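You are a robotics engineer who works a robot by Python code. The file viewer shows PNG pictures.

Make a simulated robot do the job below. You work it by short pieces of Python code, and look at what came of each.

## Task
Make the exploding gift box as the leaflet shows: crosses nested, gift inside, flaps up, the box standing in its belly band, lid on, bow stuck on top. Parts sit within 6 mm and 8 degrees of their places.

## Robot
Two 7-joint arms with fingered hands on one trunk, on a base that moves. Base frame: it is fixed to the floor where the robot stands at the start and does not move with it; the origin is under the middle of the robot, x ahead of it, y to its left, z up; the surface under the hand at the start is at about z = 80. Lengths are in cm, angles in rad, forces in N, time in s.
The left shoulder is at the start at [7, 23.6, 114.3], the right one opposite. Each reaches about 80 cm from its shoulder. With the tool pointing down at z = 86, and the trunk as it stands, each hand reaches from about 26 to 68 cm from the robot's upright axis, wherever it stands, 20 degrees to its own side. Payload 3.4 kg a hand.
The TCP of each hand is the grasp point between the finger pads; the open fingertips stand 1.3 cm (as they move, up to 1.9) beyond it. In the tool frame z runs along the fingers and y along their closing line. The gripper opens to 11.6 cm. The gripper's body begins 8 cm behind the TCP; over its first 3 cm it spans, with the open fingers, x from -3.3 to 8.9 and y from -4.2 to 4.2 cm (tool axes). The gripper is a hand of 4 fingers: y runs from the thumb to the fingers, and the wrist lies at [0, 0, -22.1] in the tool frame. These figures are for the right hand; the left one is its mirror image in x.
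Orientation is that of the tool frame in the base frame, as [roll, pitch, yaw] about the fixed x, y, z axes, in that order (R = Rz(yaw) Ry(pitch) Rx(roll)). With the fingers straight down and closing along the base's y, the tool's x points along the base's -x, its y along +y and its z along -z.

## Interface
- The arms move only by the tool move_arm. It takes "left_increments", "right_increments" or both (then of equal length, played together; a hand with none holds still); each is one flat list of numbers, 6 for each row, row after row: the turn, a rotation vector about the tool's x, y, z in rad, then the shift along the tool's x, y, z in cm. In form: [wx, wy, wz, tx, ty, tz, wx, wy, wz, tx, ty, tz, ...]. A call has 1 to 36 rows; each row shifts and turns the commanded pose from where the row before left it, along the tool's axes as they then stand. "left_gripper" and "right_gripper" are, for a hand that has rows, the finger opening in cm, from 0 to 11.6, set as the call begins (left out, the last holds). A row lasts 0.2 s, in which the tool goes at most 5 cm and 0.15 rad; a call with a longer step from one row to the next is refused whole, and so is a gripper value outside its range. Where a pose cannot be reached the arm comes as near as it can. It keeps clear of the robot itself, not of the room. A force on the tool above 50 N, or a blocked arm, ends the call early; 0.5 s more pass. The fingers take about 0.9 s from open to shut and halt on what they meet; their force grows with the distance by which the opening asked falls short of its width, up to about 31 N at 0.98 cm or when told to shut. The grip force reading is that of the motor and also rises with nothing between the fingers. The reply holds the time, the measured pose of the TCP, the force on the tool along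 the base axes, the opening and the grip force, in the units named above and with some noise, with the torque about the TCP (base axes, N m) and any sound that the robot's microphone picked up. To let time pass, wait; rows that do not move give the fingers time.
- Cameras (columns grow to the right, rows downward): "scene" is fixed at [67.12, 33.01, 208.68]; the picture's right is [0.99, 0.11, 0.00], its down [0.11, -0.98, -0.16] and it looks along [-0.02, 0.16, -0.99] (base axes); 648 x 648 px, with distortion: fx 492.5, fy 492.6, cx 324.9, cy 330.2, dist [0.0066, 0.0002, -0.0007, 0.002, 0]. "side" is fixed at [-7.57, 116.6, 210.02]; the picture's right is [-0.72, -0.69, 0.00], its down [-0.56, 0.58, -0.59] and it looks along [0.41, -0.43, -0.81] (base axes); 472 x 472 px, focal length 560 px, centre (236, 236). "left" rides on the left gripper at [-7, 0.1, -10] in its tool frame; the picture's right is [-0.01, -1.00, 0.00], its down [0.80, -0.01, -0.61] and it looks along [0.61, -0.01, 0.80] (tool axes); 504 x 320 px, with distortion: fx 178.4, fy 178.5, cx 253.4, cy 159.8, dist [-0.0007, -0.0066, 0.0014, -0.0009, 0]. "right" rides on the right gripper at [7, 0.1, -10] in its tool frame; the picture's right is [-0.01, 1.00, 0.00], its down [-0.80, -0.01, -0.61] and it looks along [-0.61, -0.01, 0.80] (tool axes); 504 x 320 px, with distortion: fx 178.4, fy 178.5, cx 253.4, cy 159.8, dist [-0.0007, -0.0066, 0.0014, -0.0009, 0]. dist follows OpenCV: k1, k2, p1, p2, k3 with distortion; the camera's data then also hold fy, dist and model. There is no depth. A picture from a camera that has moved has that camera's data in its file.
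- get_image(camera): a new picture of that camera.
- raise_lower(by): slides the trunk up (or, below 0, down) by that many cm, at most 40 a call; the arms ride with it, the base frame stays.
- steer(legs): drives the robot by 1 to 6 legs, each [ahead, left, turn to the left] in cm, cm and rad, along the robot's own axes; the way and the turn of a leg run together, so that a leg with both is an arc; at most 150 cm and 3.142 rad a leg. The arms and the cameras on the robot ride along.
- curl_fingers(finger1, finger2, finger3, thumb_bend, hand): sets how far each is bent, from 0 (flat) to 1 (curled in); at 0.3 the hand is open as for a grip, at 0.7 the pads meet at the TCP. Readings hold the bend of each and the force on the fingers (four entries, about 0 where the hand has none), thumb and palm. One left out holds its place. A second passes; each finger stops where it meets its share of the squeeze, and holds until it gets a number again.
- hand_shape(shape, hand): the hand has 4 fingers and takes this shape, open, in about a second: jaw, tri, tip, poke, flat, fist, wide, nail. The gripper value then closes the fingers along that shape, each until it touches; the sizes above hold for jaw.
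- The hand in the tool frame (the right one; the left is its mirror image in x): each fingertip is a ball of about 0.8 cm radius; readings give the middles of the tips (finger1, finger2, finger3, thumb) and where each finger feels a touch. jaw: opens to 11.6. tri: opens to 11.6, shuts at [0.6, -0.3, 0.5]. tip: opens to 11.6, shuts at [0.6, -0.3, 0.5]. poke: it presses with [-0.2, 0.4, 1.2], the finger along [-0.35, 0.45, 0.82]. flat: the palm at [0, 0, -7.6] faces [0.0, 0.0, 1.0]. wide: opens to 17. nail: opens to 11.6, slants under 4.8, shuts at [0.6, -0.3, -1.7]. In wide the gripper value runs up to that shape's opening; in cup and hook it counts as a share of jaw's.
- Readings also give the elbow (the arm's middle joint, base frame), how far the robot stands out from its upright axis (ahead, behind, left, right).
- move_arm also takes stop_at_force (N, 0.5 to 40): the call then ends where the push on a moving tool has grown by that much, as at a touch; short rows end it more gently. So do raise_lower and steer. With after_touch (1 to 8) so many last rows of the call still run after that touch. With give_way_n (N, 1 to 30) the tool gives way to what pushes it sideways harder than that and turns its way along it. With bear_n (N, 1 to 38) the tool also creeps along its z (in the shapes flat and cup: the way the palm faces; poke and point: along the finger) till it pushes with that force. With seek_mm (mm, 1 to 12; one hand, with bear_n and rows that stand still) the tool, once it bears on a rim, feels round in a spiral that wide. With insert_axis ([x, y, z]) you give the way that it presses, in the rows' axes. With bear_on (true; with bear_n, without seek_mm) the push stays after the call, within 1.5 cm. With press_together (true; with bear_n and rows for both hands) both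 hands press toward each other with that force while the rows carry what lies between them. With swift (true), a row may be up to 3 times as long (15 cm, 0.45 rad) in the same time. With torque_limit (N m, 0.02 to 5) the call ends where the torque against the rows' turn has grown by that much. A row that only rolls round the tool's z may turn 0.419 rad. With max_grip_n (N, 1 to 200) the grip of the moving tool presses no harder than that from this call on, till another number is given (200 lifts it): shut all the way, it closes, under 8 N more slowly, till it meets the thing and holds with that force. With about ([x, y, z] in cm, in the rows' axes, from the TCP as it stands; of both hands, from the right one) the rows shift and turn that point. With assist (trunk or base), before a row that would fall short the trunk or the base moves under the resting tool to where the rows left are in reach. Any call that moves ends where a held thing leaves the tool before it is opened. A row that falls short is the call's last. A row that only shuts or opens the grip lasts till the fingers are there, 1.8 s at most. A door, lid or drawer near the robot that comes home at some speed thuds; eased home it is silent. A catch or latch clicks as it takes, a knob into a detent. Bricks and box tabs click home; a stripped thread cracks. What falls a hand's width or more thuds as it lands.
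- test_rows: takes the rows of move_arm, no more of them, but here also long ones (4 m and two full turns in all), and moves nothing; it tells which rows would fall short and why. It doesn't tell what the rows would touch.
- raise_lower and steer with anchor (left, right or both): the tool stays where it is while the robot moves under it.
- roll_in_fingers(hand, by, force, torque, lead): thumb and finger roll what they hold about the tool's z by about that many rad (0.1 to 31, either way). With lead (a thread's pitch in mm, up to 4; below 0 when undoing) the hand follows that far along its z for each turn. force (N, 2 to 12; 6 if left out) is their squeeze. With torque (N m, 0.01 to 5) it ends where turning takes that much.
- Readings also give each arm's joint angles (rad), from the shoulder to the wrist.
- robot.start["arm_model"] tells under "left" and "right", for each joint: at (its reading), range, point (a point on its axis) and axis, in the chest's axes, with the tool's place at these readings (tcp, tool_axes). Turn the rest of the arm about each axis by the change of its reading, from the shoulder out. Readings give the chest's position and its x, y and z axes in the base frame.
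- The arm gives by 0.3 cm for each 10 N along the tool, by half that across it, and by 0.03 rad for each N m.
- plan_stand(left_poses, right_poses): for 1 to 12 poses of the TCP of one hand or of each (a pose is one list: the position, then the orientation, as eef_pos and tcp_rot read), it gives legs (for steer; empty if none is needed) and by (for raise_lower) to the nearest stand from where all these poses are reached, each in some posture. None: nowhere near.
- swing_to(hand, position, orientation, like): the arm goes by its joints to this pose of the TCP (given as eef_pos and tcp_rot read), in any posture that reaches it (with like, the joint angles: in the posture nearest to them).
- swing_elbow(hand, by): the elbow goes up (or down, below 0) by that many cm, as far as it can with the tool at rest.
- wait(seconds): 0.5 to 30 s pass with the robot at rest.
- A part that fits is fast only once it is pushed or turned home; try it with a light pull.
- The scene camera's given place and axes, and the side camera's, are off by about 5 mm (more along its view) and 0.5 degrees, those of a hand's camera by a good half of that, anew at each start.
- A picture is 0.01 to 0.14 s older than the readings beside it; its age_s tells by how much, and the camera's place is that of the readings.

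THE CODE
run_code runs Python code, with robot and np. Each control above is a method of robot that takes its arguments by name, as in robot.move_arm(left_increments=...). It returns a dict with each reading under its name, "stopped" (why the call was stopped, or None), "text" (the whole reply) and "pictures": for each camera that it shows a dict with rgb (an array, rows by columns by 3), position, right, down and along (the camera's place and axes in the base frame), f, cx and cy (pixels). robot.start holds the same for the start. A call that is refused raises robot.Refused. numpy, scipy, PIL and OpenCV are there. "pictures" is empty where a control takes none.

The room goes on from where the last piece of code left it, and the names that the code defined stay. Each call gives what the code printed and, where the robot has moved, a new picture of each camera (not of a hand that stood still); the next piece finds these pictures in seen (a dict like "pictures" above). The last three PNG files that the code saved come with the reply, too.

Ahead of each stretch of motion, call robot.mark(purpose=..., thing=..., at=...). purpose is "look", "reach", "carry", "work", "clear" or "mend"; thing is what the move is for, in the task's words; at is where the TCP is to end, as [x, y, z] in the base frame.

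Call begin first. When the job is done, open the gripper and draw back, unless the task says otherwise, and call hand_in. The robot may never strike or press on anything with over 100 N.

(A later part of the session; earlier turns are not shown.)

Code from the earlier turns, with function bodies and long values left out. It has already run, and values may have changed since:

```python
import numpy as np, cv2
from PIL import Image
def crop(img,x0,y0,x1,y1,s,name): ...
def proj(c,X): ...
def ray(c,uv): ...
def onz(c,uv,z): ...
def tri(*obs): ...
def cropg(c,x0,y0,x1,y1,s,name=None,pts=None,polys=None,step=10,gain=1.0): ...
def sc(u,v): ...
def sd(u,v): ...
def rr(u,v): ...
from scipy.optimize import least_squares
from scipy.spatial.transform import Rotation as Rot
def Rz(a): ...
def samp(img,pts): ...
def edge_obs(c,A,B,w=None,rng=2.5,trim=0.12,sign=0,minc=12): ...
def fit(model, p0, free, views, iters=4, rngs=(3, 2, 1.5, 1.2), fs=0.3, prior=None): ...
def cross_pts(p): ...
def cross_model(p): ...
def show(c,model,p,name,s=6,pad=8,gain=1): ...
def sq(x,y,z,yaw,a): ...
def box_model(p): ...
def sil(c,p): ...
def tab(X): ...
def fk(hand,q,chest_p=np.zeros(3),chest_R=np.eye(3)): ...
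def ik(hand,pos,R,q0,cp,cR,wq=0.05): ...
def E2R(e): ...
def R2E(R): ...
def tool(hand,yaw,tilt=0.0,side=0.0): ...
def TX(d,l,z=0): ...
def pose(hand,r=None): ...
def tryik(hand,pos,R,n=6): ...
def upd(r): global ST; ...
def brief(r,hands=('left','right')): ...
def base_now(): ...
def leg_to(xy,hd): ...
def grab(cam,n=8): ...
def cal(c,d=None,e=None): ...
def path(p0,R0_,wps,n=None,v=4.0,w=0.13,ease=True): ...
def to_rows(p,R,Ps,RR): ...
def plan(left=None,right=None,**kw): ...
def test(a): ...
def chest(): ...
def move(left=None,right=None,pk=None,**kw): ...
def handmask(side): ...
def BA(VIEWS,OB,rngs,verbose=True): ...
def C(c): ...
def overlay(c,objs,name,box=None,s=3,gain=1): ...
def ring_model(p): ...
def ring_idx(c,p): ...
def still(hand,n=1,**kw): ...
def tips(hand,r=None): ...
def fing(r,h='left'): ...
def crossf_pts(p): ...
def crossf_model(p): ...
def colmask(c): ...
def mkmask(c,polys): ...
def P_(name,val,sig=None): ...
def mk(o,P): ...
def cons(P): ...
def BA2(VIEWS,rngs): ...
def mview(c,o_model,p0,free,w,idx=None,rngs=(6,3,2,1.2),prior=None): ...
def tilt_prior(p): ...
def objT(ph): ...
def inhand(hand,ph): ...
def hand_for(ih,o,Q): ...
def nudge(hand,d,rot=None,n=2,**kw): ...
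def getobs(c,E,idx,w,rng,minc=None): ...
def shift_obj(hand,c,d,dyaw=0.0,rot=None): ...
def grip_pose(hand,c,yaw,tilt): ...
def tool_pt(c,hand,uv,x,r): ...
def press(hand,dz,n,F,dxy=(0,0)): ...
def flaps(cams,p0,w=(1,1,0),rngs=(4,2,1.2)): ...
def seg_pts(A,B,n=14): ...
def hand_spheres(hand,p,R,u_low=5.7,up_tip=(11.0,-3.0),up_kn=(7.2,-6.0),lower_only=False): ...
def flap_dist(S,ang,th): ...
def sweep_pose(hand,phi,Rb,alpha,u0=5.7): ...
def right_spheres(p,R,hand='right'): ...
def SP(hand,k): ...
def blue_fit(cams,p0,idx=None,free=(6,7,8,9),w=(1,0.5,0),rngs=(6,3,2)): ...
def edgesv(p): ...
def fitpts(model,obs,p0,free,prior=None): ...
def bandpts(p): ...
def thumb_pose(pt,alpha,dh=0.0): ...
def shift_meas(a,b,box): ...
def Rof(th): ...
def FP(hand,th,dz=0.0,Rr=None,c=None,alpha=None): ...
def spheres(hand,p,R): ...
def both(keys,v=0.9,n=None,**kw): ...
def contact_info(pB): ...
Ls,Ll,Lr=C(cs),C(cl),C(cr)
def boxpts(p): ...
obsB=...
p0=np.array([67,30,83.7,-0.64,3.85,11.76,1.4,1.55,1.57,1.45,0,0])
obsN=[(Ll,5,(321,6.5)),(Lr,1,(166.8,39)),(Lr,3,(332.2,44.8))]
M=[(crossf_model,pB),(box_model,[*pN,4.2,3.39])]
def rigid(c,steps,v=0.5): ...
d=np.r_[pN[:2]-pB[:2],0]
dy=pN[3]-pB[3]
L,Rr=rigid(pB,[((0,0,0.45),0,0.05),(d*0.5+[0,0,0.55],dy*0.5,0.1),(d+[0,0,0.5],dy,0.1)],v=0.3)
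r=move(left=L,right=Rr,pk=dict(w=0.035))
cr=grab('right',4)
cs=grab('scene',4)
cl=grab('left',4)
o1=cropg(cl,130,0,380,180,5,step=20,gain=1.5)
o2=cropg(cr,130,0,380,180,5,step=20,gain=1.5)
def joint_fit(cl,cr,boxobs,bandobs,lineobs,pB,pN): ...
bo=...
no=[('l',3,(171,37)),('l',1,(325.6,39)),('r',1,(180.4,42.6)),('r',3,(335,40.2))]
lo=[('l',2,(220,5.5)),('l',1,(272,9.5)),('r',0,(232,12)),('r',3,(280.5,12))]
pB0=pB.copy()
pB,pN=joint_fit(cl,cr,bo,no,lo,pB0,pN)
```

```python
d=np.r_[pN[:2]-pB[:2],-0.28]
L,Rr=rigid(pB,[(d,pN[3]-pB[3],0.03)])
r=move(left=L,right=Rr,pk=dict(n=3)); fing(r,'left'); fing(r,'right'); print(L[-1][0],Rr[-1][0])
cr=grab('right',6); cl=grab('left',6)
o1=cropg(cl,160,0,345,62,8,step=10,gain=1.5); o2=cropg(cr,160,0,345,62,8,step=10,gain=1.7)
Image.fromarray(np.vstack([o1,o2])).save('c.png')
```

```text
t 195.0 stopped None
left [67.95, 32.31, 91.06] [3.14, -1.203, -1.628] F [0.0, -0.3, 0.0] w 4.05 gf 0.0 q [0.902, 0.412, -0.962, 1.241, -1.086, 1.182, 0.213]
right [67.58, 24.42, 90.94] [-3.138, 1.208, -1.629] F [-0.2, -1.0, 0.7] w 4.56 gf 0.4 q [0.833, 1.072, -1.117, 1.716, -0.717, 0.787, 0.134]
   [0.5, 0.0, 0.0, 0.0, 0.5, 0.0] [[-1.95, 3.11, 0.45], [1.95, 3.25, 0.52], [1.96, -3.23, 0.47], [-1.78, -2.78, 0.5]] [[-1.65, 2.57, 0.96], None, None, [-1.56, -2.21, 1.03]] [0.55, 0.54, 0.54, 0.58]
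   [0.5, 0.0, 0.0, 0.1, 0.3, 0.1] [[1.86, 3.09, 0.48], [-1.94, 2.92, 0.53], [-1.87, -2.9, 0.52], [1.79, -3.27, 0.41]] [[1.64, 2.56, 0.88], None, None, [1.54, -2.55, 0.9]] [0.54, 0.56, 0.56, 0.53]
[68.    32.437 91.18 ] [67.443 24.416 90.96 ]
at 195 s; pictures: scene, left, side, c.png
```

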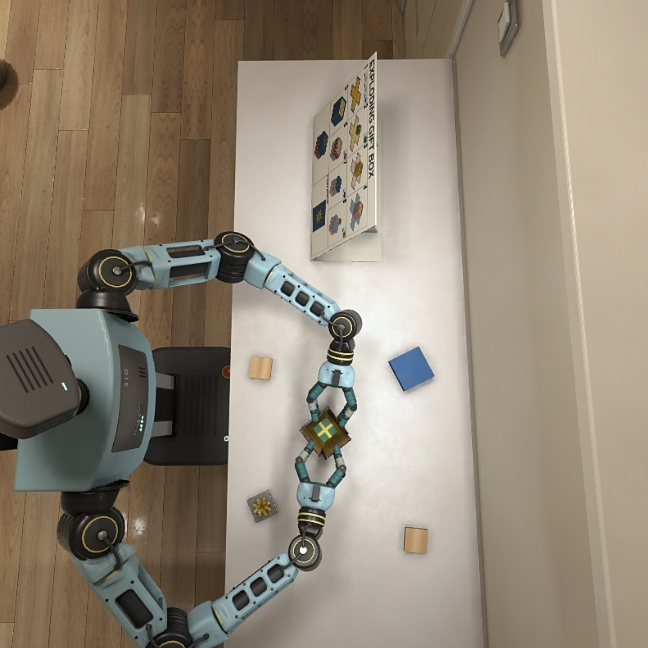

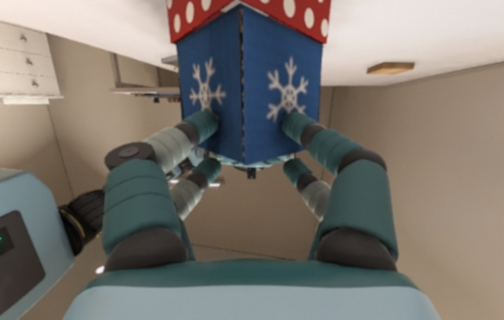

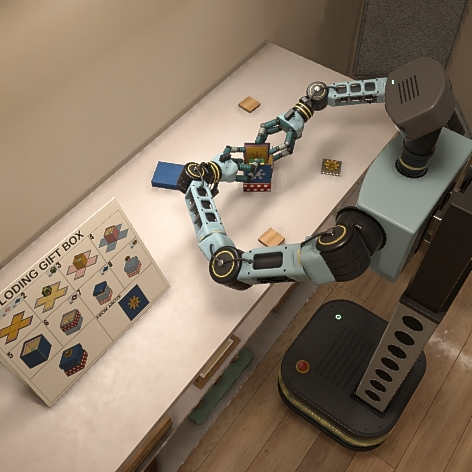

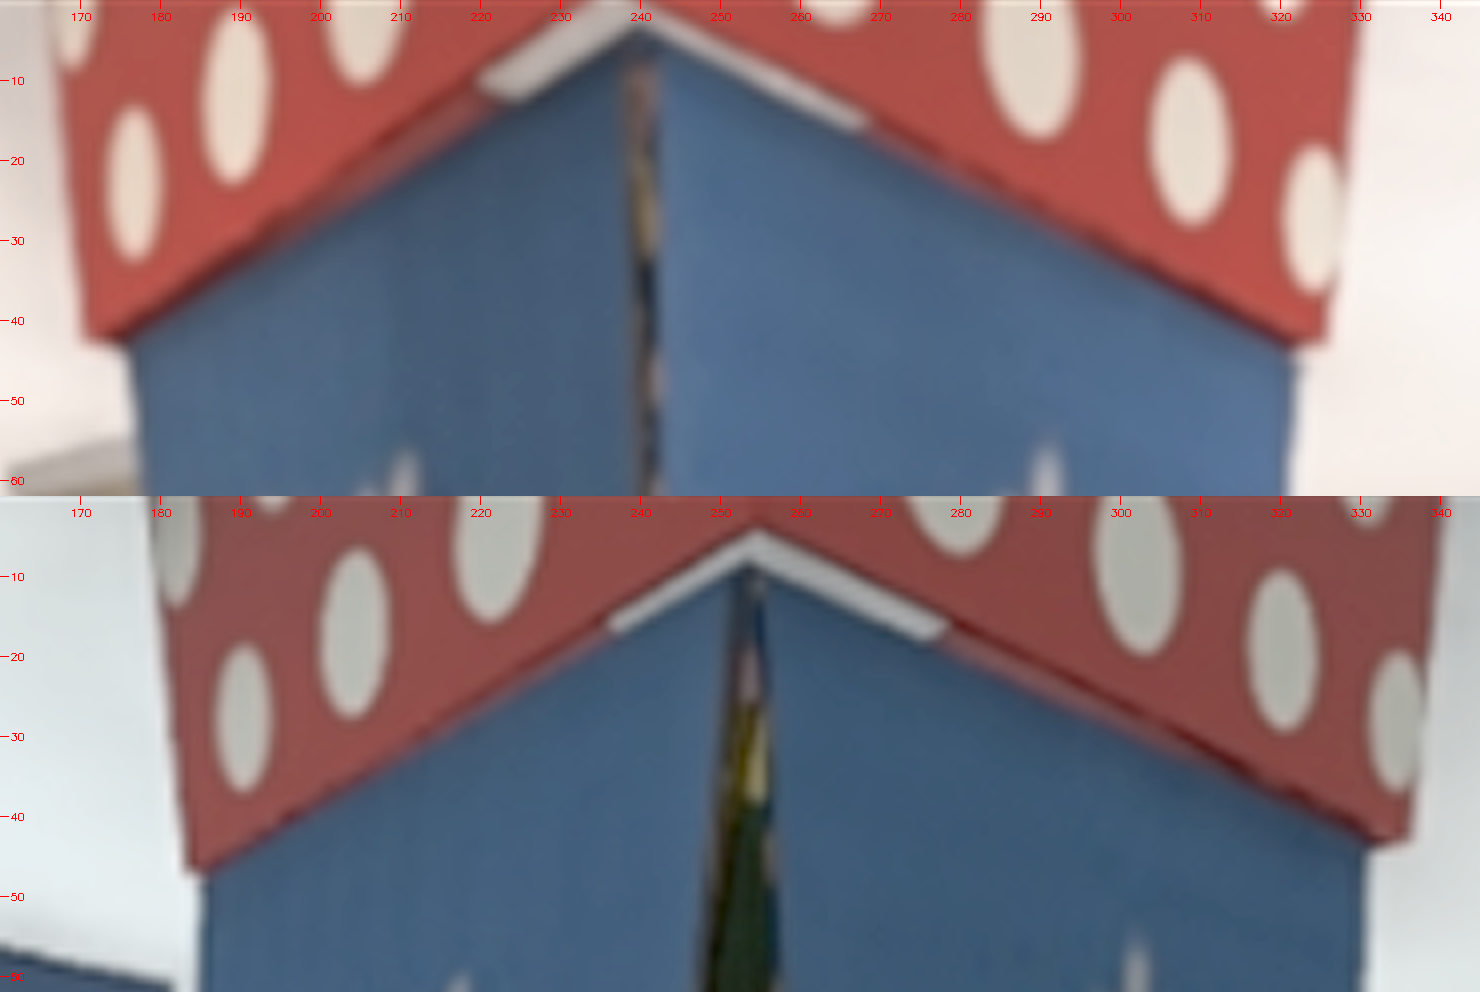

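```python
L,Rr=rigid(pB,[((-0.07,0,-0.15),0,0.0),((-0.07,0,-0.6),0,0.05),((-0.07,0,-1.1),0,0.2)],v=0.25)
r=move(left=L,right=Rr); fing(r,'left'); fing(r,'right'); print(L[-1][0],Rr[-1][0])
cr=grab('right',4); cl=grab('left',4); cs=grab('scene',4)
o1=cropg(cl,130,0,380,180,5,step=20,gain=1.5); o2=cropg(cr,130,0,380,180,5,step=20,gain=1.5)
Image.fromarray(np.vstack([o1,o2])).save('c.png'); cropg(cs,280,385,370,475,9,'a.png')
```

```text
t 199.0 stopped None
left [67.96, 32.24, 89.99] [3.14, -1.203, -1.629] F [0.1, 0.6, -0.4] w 4.08 gf 0.1 q [0.89, 0.401, -0.965, 1.22, -1.087, 1.18, 0.187]
right [67.33, 24.66, 89.78] [-3.138, 1.208, -1.629] F [-0.8, -1.3, 0.3] w 4.41 gf 0.9 q [0.812, 1.056, -1.121, 1.698, -0.717, 0.782, 0.108]
   [0.8, 0.0, 0.1, 0.1, 0.5, 0.0] [[-1.92, 3.04, 0.54], [1.95, 3.25, 0.52], [1.96, -3.23, 0.47], [-1.78, -2.78, 0.5]] [[-1.73, 2.45, 0.92], None, None, [-1.73, -2.17, 1.04]] [0.54, 0.54, 0.54, 0.57]
   [0.8, 0.0, 0.2, 0.1, 0.6, 0.1] [[1.91, 2.93, 0.52], [-1.89, 2.8, 0.51], [-1.92, -2.74, 0.48], [1.78, -3.06, 0.38]] [[1.63, 2.5, 0.94], None, [-1.15, -3.11, 0.3], [1.66, -2.62, 0.87]] [0.55, 0.56, 0.56, 0.54]
[67.868 32.11  89.96 ] [67.522 24.62  89.84 ]
at 199 s; pictures: scene, right, left, side, c.png, a.png
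```

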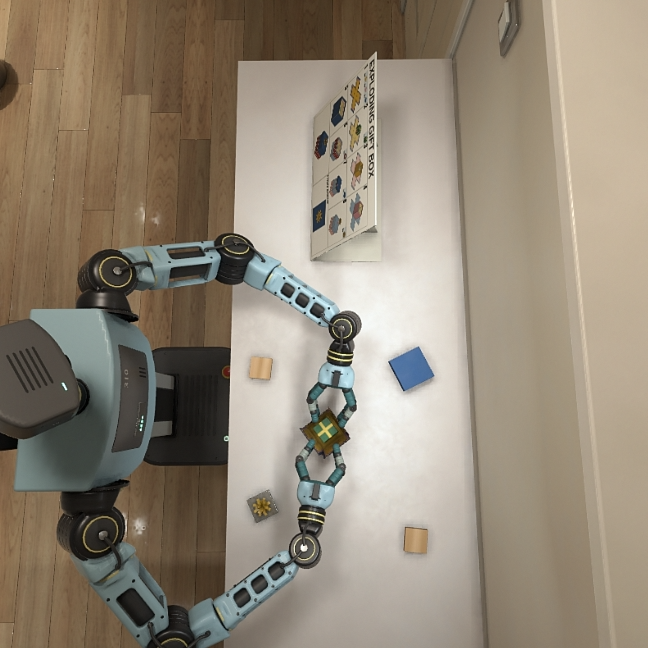

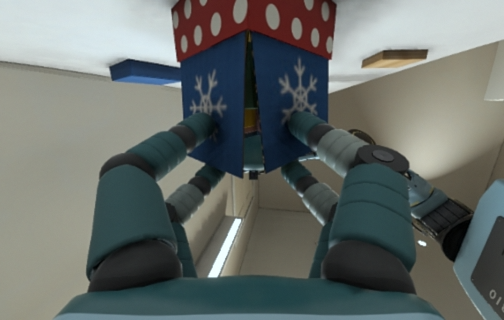

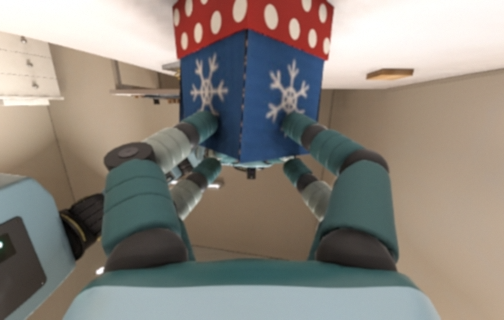

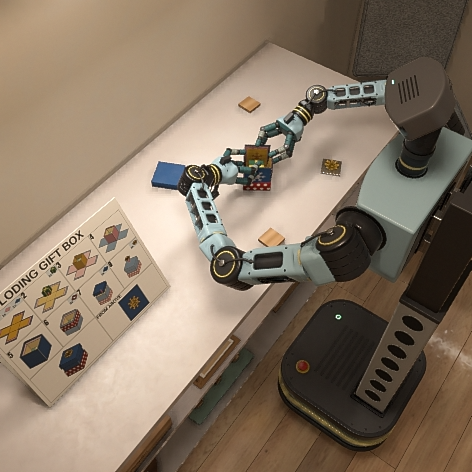

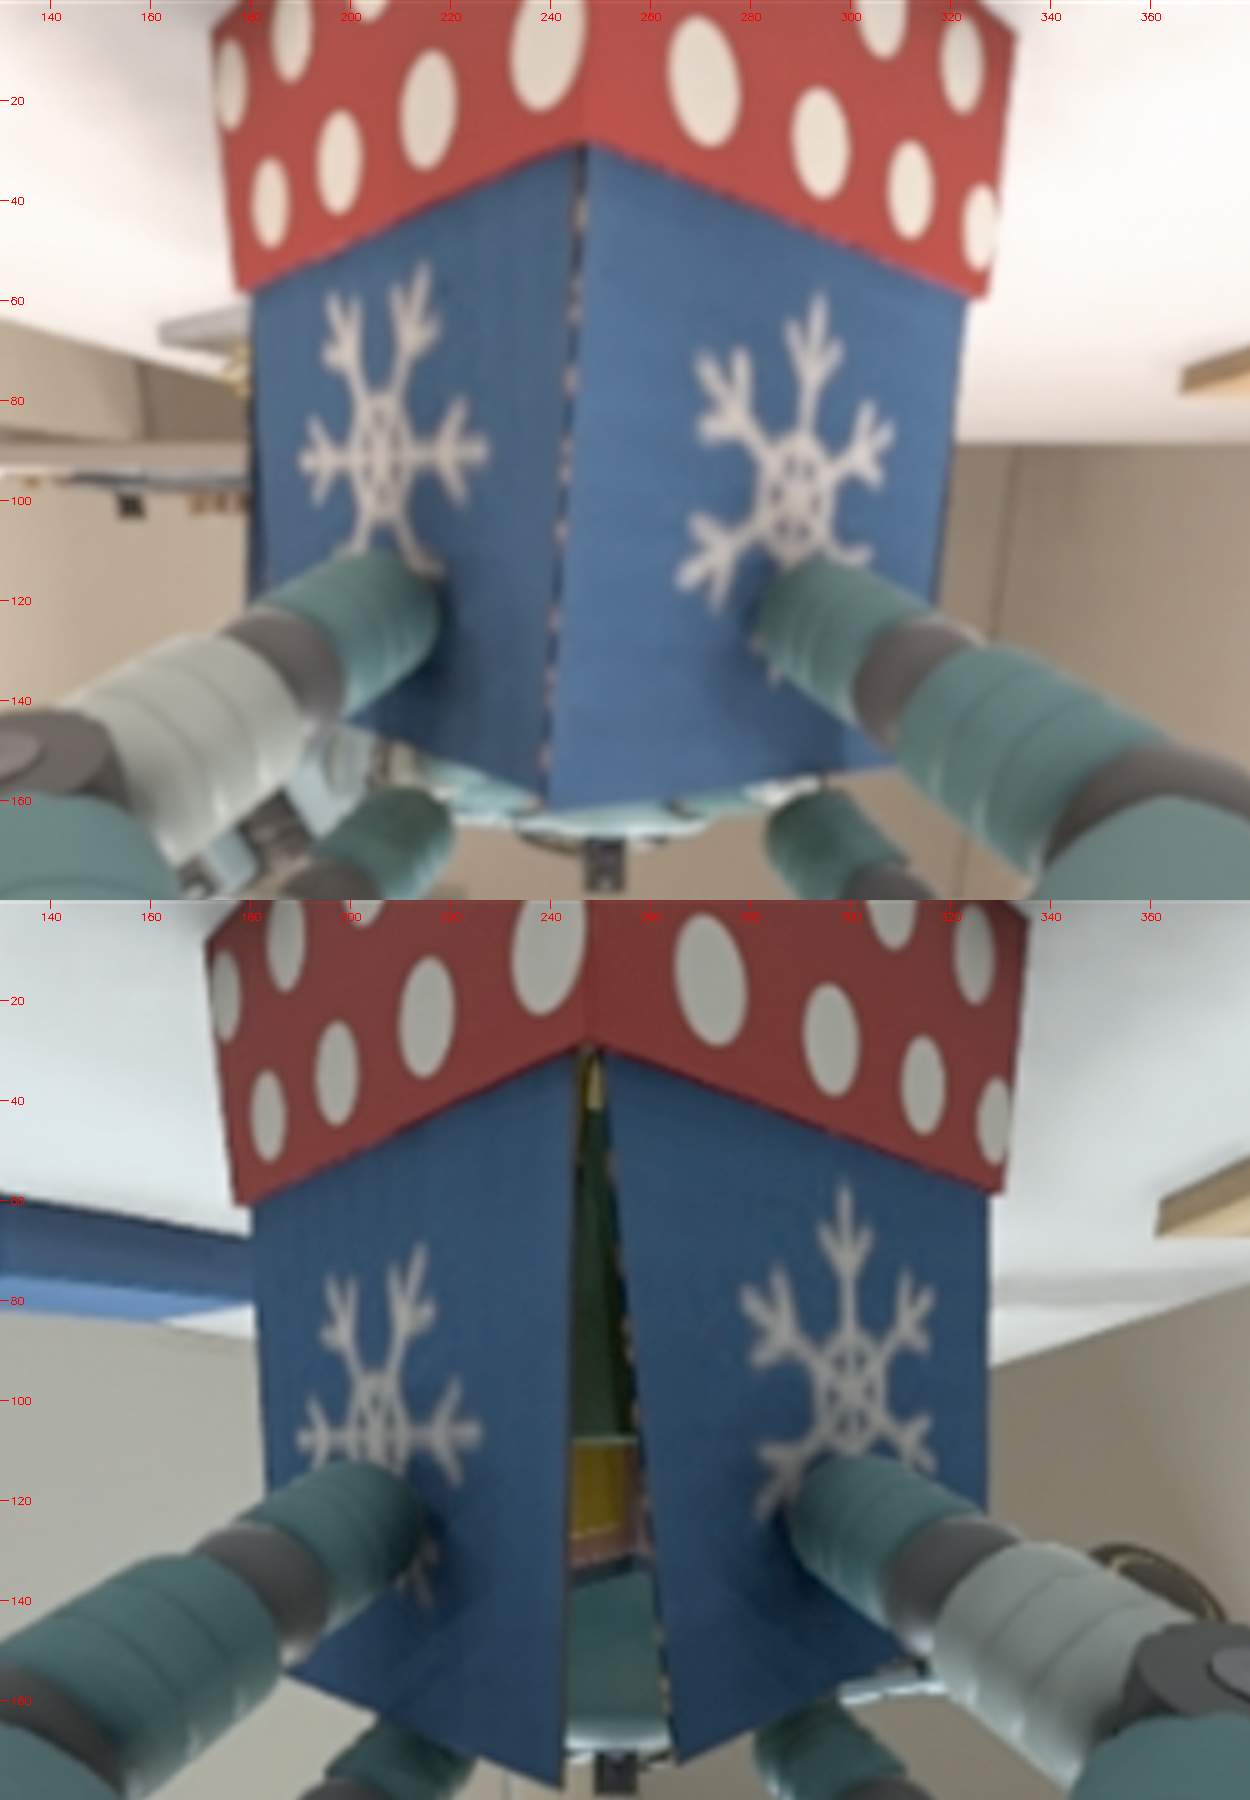

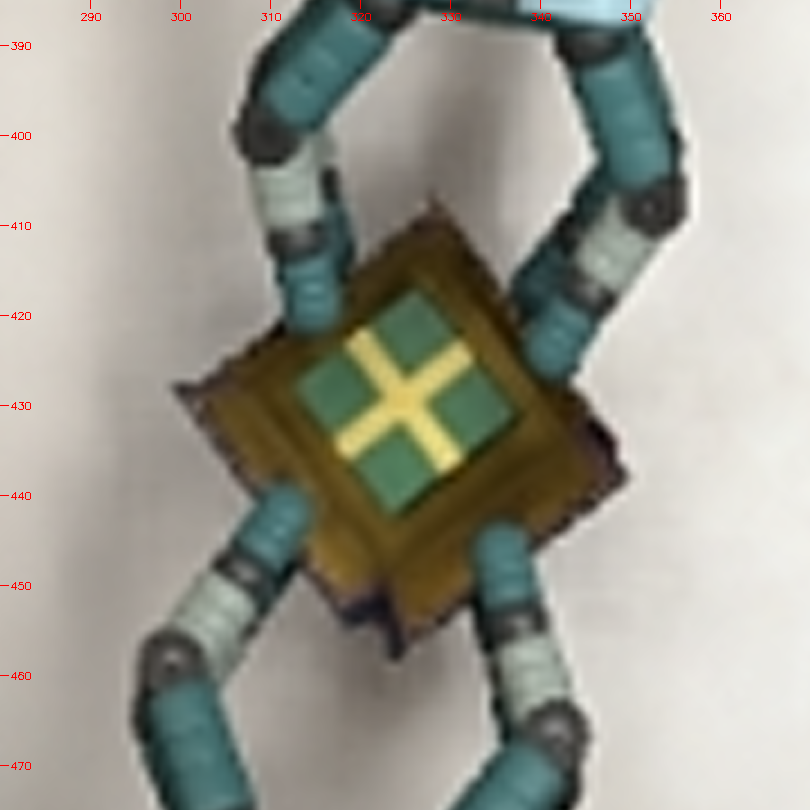

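```python
Ls,Ll,Lr=C(cs),C(cl),C(cr)
def boxpts(p):
    P=crossf_pts(p); Rt=Rot.from_rotvec([p[10],p[11],0]).as_matrix()
    cor=np.array([p[:3]+Rt@Rz(p[3]+k*np.pi/2)@[3.95,-3.95,-0.03] for k in range(4)])
    nrm=np.array([Rt@Rz(p[3]+k*np.pi/2)@[np.sin(p[6+k]),0,-np.cos(p[6+k])] for k in range(4)])
    return np.concatenate([P,cor[:,None,:],(P.mean(1)+0.05*nrm)[:,None,:]],1)   # (k,4) base corner, (k,5) flap centre
obsB=[(Ll,(1,2),(240,162)),(Ll,(2,5),(205.6,91)),(Ll,(1,5),(289.6,99.4)),(Lr,(0,1),(242.6,178)),(Lr,(0,2),(187,154)),(Lr,(3,2),(265.6,173)),(Lr,(0,5),(205.4,107)),(Lr,(3,5),(300,98)),
 (Ls,(0,1),(324,458.6)),(Ls,(0,2),(349.8,437.8)),(Ls,(3,1),(299,427.8)),(Ls,(3,2),(318.2,454.5))]
obsN=[(Ll,2,(246.5,28)),(Ll,3,(177,58.5)),(Ll,1,(327.2,59.5)),(Ll,7,(172,6)),(Ll,5,(333.6,7)),(Lr,0,(248,29)),(Lr,1,(176.6,61)),(Lr,3,(330.8,58.5)),(Lr,5,(170.4,8.6)),(Lr,7,(336,4.5))]
pN,r=fitpts(bandpts,obsN,pN,[0,1,2,3]); print(np.round(pN,3),r)
p0=pB.copy(); p0[2]=82.6
pB,r=fitpts(boxpts,obsB,p0,[0,1,2,3,6,7,8,9,10,11],prior=lambda p:[(p[0]-pN[0])/0.1,(p[1]-pN[1])/0.1,(p[3]-pN[3])/0.02]); print(np.round(pB,3),np.degrees(pB[6:10]),r)
def upper_info(pB):
    P=crossf_pts(pB)
    for k,t in ((0,tips('right')[2]),(1,tips('left')[2]),(2,tips('left')[1]),(3,tips('right')[1])):
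        Q=Rz(pB[3]+k*np.pi/2); top=P[k,1:3].mean(0)
        print('flap',k,'hinge z',round(P[k,[0,3],2].mean(),2),'top',np.round(Q.T@(top-np.r_[pB[:2],0]),2),'upper tip rel top',np.round(Q.T@(t-top),2))
contact_info(pB); upper_info(pB)
```

```text
[67.542 28.491 83.561 -0.818] [-0.3 -1.4 -1.4 -0.1  0.1  0.7 -1.1  1.5 -0.6  1.6 -1.  -2.5 -0.4  0.2 -0.5 -0.  -0.   1.4 -0.8  1.1]
[67.602 28.423 82.678 -0.81   3.85  11.76   1.401  1.518  1.629  1.515 -0.075 -0.083] [80.288 86.997 93.322 86.83 ] [ 0.1  0.5  0.  -0.1 -0.5 -0.5 -0.3 -0.3 -0.4  0.3  0.1 -0.1  0.5 -0.1 -0.5  0.3 -0.9 -0.5 -0.3 -0.1 -0.6 -0.3 -0.4 -0.   0.6 -0.7  0.4]
flap 0 deg 80.3 R 4.93 lat -0.87 gap 0.79
flap 1 deg 87.0 R 5.51 lat -0.01 gap 0.75
flap 2 deg 93.3 R 5.8 lat -1.0 gap 0.66
flap 3 deg 86.8 R 5.12 lat 1.09 gap 0.68
flap 0 hinge z 83.12 top [ 4.35 -0.06 90.94] upper tip rel top [-0.57 -0.04  0.47]
flap 1 hinge z 82.71 top [ 4.27  0.88 90.49] upper tip rel top [-0.01 -1.5   1.15]
flap 2 hinge z 82.24 top [ 4.32  0.06 90.07] upper tip rel top [-0.23  0.13  1.56]
flap 3 hinge z 82.65 top [ 4.42 -0.87 90.42] upper tip rel top [-0.56  0.57  0.94]
at 199 s; pictures: none, as the robot has not moved
```

```python
n0=Rz(-0.812)@[1,0,0]; n1=Rz(-0.812)@[0,1,0]
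def rigid3(c3,steps,v=0.4):
    out=[]
    for h in ('left','right'):
        p,R=pose(h); W=[]
        for d,rv,s in steps:
            Q=Rot.from_rotvec(rv).as_matrix(); RR=Q@R; f=RR[:,2].copy(); f[2]=0; f/=np.linalg.norm(f)
            W.append((c3+Q@(p-c3)+np.array(d,float)+s*f,RR,v))
        out.append(W)
    return out
c3=np.r_[pB[:2],88.0]
print('check sign',Rot.from_rotvec(0.08*n1).apply(n0))
L,Rr=rigid3(c3,[((0,0,-0.45),0.055*n1,0.08),((0,0,-1.4),0.08*n1,0.15)],v=0.3)
robot.mark(purpose='work',thing='box, down into its belly band',at=[float(x) for x in L[-1][0]])
r=move(left=L,right=Rr,pk=dict(w=0.025),stop_at_force=6); fing(r,'left'); fing(r,'right'); print(L[-1][0],Rr[-1][0])
cr=grab('right',4); cl=grab('left',4); cs=grab('scene',4)
o1=cropg(cl,130,0,380,180,5,step=20,gain=1.5); o2=cropg(cr,130,0,380,180,5,step=20,gain=1.5)
Image.fromarray(np.vstack([o1,o2])).save('c.png'); cropg(cs,280,385,370,475,9,'a.png')
```

```text
check sign [ 0.686 -0.723 -0.08 ]
t 201.8 stopped None
left [68.0, 31.84, 88.89] [3.015, -1.15, -1.515] F [1.4, 0.8, 2.0] w 4.15 gf 0.1 q [0.918, 0.377, -1.004, 1.182, -1.115, 1.189, 0.239]
right [67.36, 24.77, 88.36] [2.992, 1.261, -1.774] F [-0.9, 0.5, 2.5] w 4.33 gf 0.8 q [0.752, 1.007, -1.094, 1.616, -0.641, 0.822, 0.03]
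   [0.1, 0.0, 1.5, 0.0, 1.1, 0.0] [[-1.92, 3.04, 0.54], [1.95, 3.25, 0.52], [1.95, -3.11, 0.51], [-1.95, -2.66, 0.48]] [None, None, [1.28, -3.37, 1.15], [-1.68, -2.24, 0.85]] [0.54, 0.54, 0.54, 0.57]
   [0.6, 0.1, 3.2, 0.0, 0.3, 0.1] [[1.9, 3.02, 0.33], [-1.89, 2.8, 0.51], [-1.95, -2.68, 0.44], [1.84, -2.96, 0.34]] [[1.71, 2.62, 0.86], None, [-1.18, -2.95, 0.55], [1.69, -2.5, 0.96]] [0.55, 0.56, 0.57, 0.54]
[68.062 31.969 88.785] [67.429 24.713 88.171]
at 202 s; pictures: scene, right, left, side, c.png, a.png
```

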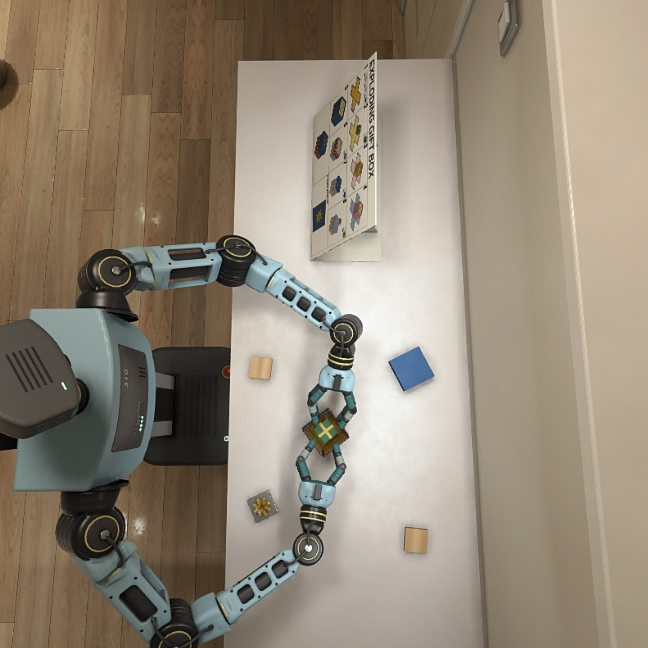

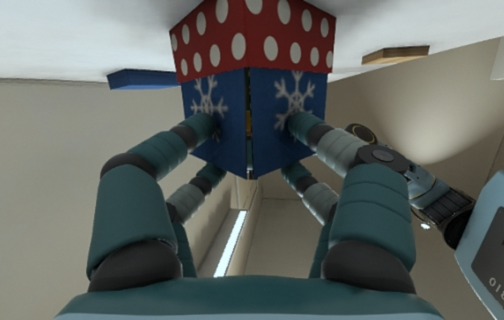

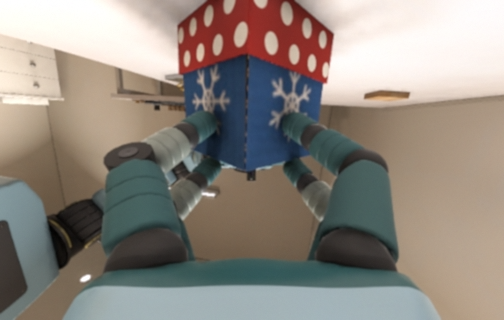

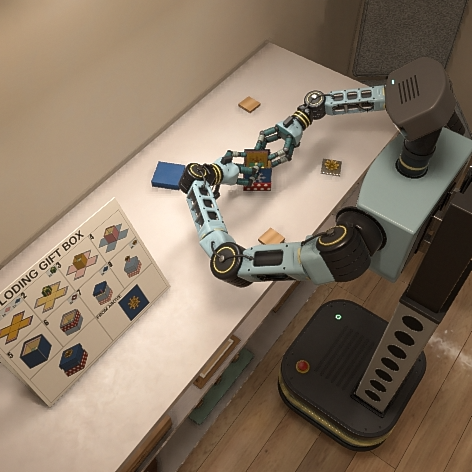

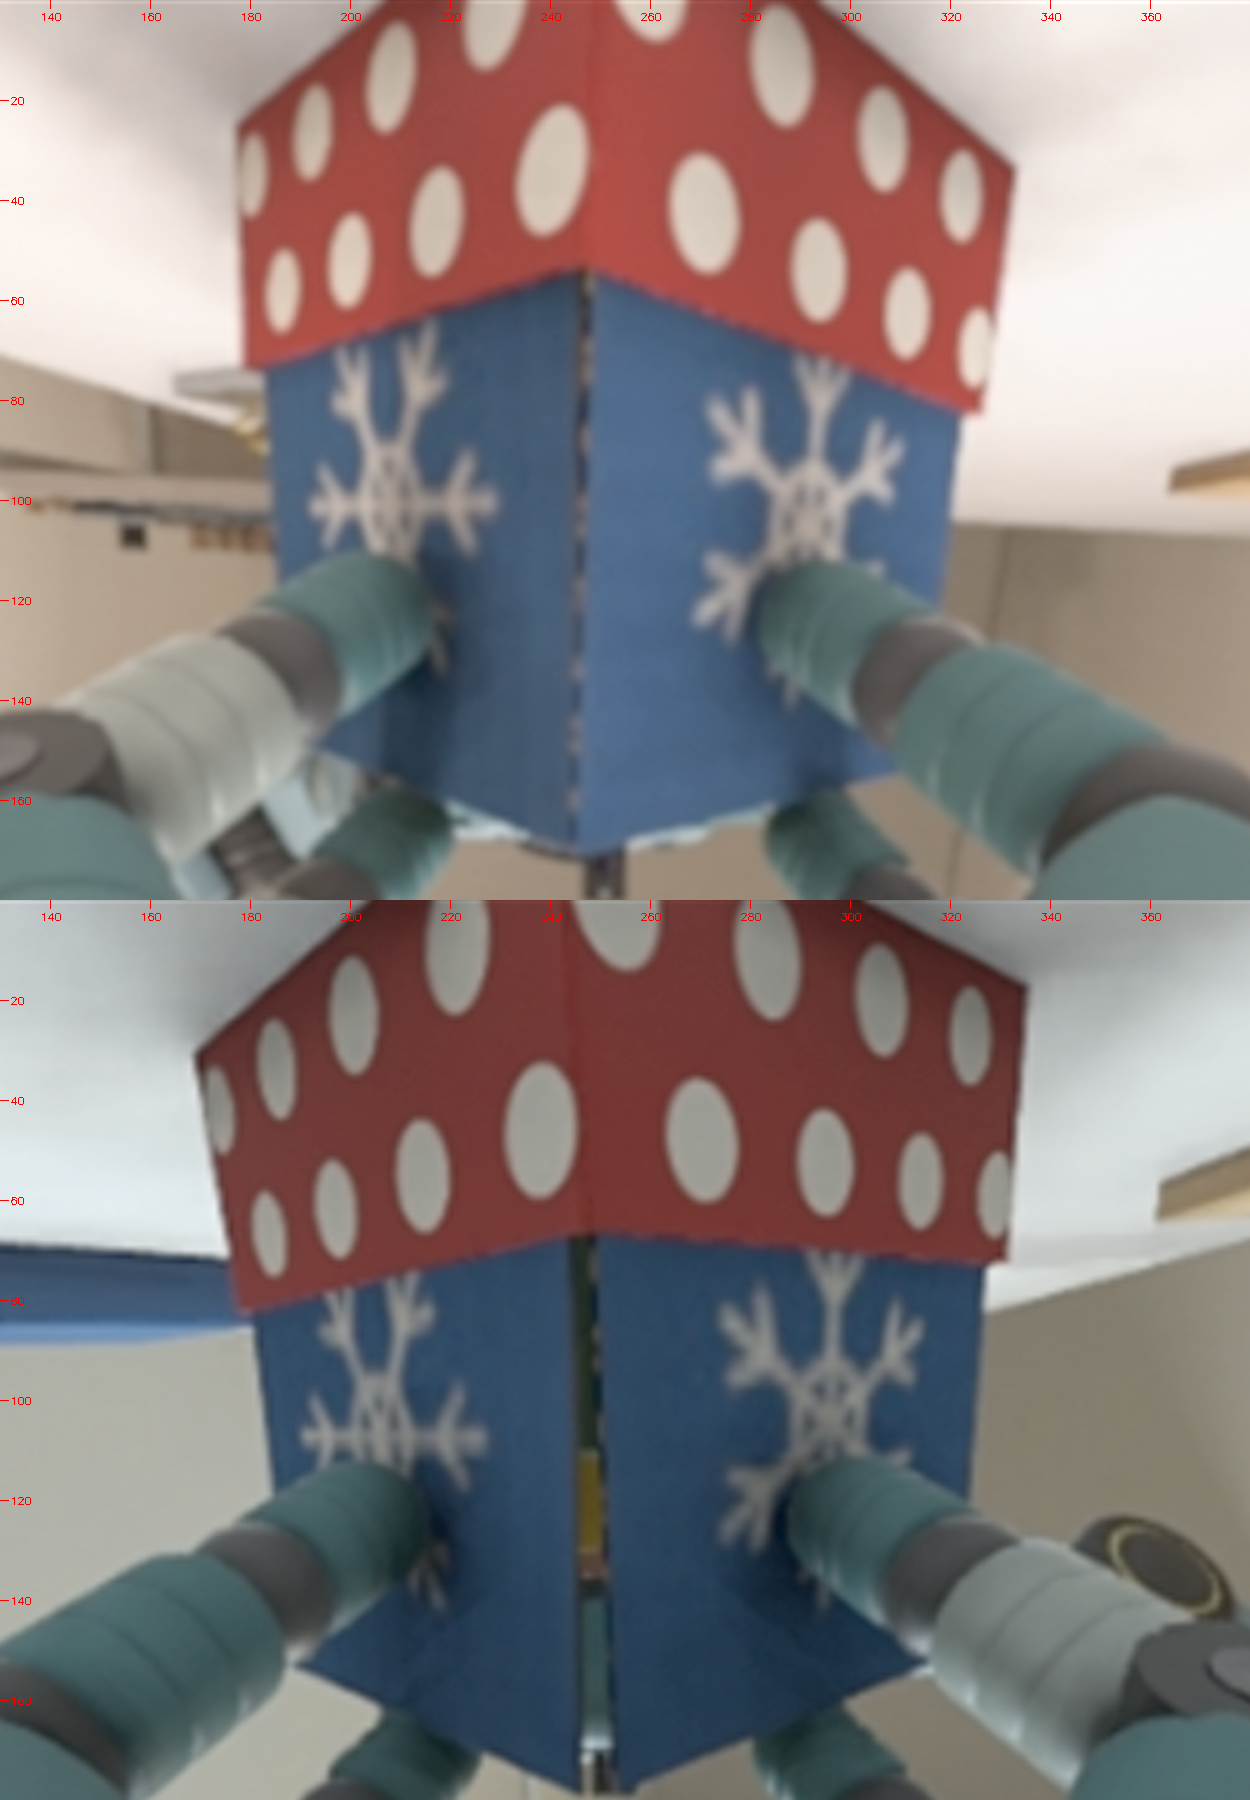

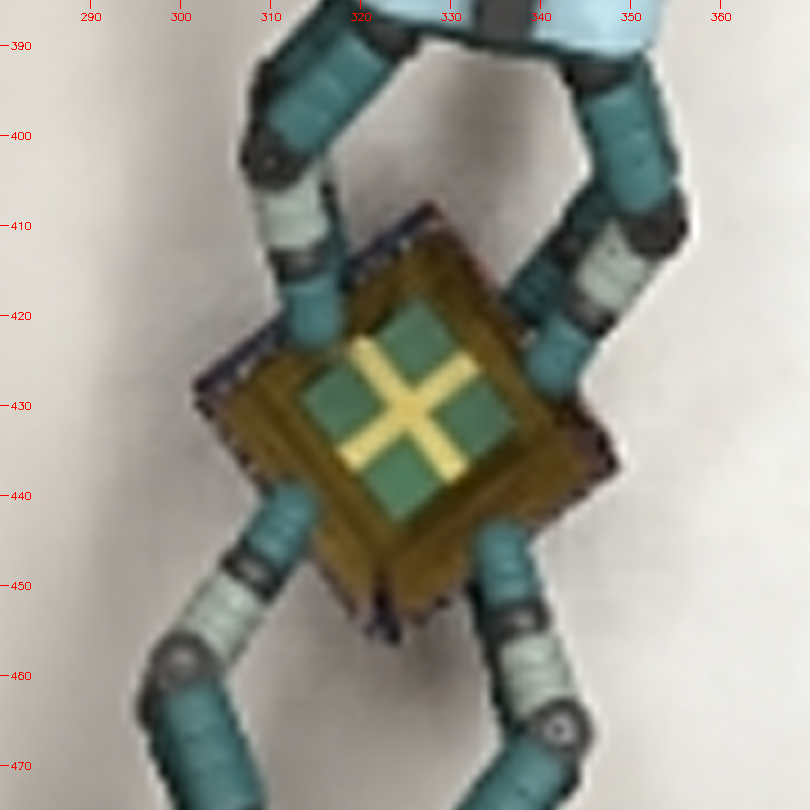

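```python
Ls,Ll,Lr=C(cs),C(cl),C(cr)
obsB=[(Ll,(1,2),(246.5,171.6)),(Ll,(2,2),(192,149)),(Ll,(2,5),(208,100.6)),(Ll,(1,5),(292,103.6)),(Lr,(0,1),(246,178.6)),(Lr,(0,2),(188.6,153)),(Lr,(3,2),(255,179)),(Lr,(3,1),(316,152.4)),(Lr,(0,5),(206,107)),(Lr,(3,5),(296.4,102.6))]
obsN=[(Ll,2,(247,53)),(Ll,3,(178.8,74)),(Ll,1,(326.6,82.6)),(Ll,7,(177.4,25)),(Ll,5,(333.4,33.4)),(Lr,0,(246.6,66.6)),(Lr,1,(177.2,82.8)),(Lr,3,(331.2,72.2)),(Lr,5,(168.6,31)),(Lr,7,(335.6,17))]
pN,r=fitpts(bandpts,obsN,pN,[0,1,2,3]); print(np.round(pN,3),r)
p0=pB.copy(); p0[2]=81.6
pB,r=fitpts(boxpts,obsB,p0,[0,1,2,3,6,7,8,9,10,11],prior=lambda p:[(p[0]-pN[0])/0.1,(p[1]-pN[1])/0.1,(p[3]-pN[3])/0.02]); print(np.round(pB,3),np.degrees(pB[6:10]),r)
contact_info(pB); upper_info(pB)
for h in ('left','right'):
    p,R=pose(h); sx=-1 if h=='left' else 1
    print(h,'camera corner z',[round((p+R@[8.9*sx,y,z])[2],2) for y in (-2,2) for z in (-8,-11)])
```

```text
[67.371 28.493 83.425 -0.81 ] [-2.6 -1.7 -1.9 -0.7 -2.7  0.1 -1.9  0.9 -2.8  1.9 -2.6 -1.7 -1.7 -0.5 -2.   0.3 -2.3  0.9 -2.5  1.9]
[67.276 28.61  81.55  -0.824  3.85  11.76   1.537  1.537  1.633  1.542  0.025  0.032] [88.088 88.073 93.57  88.355] [ 1.1 -0.8 -1.  -1.1  1.2  0.7 -1.6  0.   0.3 -0.1 -0.7  0.3 -1.  -0.8  2.7 -1.1  0.5 -0.  -1.7  2.5 -1.   1.2 -0.7]
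flap 0 deg 88.1 R 5.05 lat -0.76 gap 0.83
flap 1 deg 88.1 R 5.27 lat 0.49 gap 0.62
flap 2 deg 93.6 R 5.3 lat -0.72 gap 0.97
flap 3 deg 88.4 R 5.06 lat 0.61 gap 0.85
flap 0 hinge z 81.39 top [ 4.49  0.05 89.21] upper tip rel top [-0.32  0.03  0.75]
flap 1 hinge z 81.52 top [ 4.24 -0.31 89.35] upper tip rel top [-0.21 -0.98  0.95]
flap 2 hinge z 81.71 top [ 3.12 -0.05 89.51] upper tip rel top [0.17 0.43 1.12]
flap 3 hinge z 81.58 top [ 4.09  0.31 89.41] upper tip rel top [-0.43 -0.14  0.72]
left camera corner z [np.float64(83.91), np.float64(85.12), np.float64(84.11), np.float64(85.33)]
right camera corner z [np.float64(82.2), np.float64(83.11), np.float64(82.39), np.float64(83.29)]
at 202 s; pictures: none, as the robot has not moved
```

```python
c3=np.r_[pB[:2],87.0]
L,Rr=rigid3(c3,[((0,0,-0.5),-0.025*n1,0.0),((0,0,-1.55),-0.04*n1,0.0)],v=0.3)
r=move(left=L,right=Rr,pk=dict(w=0.025),stop_at_force=6); fing(r,'left'); fing(r,'right'); print(L[-1][0],Rr[-1][0])
cr=grab('right',4); cl=grab('left',4); cs=grab('scene',4)
o1=cropg(cl,130,0,380,190,5,step=20,gain=1.5); o2=cropg(cr,130,0,380,190,5,step=20,gain=1.5)
Image.fromarray(np.vstack([o1,o2])).save('c.png'); cropg(cs,280,385,370,475,9,'a.png')
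```

```text
t 205.5 stopped stopped in row 5 (right hand): the held thing left the tool; the commanded pose is now the measured one
left [68.0, 31.93, 87.95] [3.036, -1.167, -1.533] F [0.6, -0.3, -0.2] w 4.18 gf 0.1 q [0.897, 0.372, -0.997, 1.162, -1.107, 1.185, 0.195]
right [67.49, 24.7, 87.56] [3.031, 1.241, -1.739] F [0.3, 0.2, -1.1] w 4.91 gf 0.2 q [0.75, 1.004, -1.103, 1.614, -0.661, 0.812, 0.026]
   [0.3, 0.0, 0.0, 0.0, 0.3, 0.0] [[-1.92, 3.04, 0.54], [1.95, 3.25, 0.52], [1.95, -3.11, 0.51], [-1.81, -2.65, 0.44]] [None, None, None, [-1.54, -2.08, 0.9]] [0.54, 0.54, 0.54, 0.57]
   [0.1, 0.0, 0.0, 0.1, 0.0, 0.0] [[1.93, 3.33, 0.37], [-1.9, 3.16, 0.53], [-1.85, -3.41, 0.46], [1.89, -3.27, 0.39]] None [0.53, 0.53, 0.52, 0.53]
[67.949 31.894 87.265] [67.321 24.811 86.923]
at 206 s; pictures: scene, right, left, side, c.png, a.png
```

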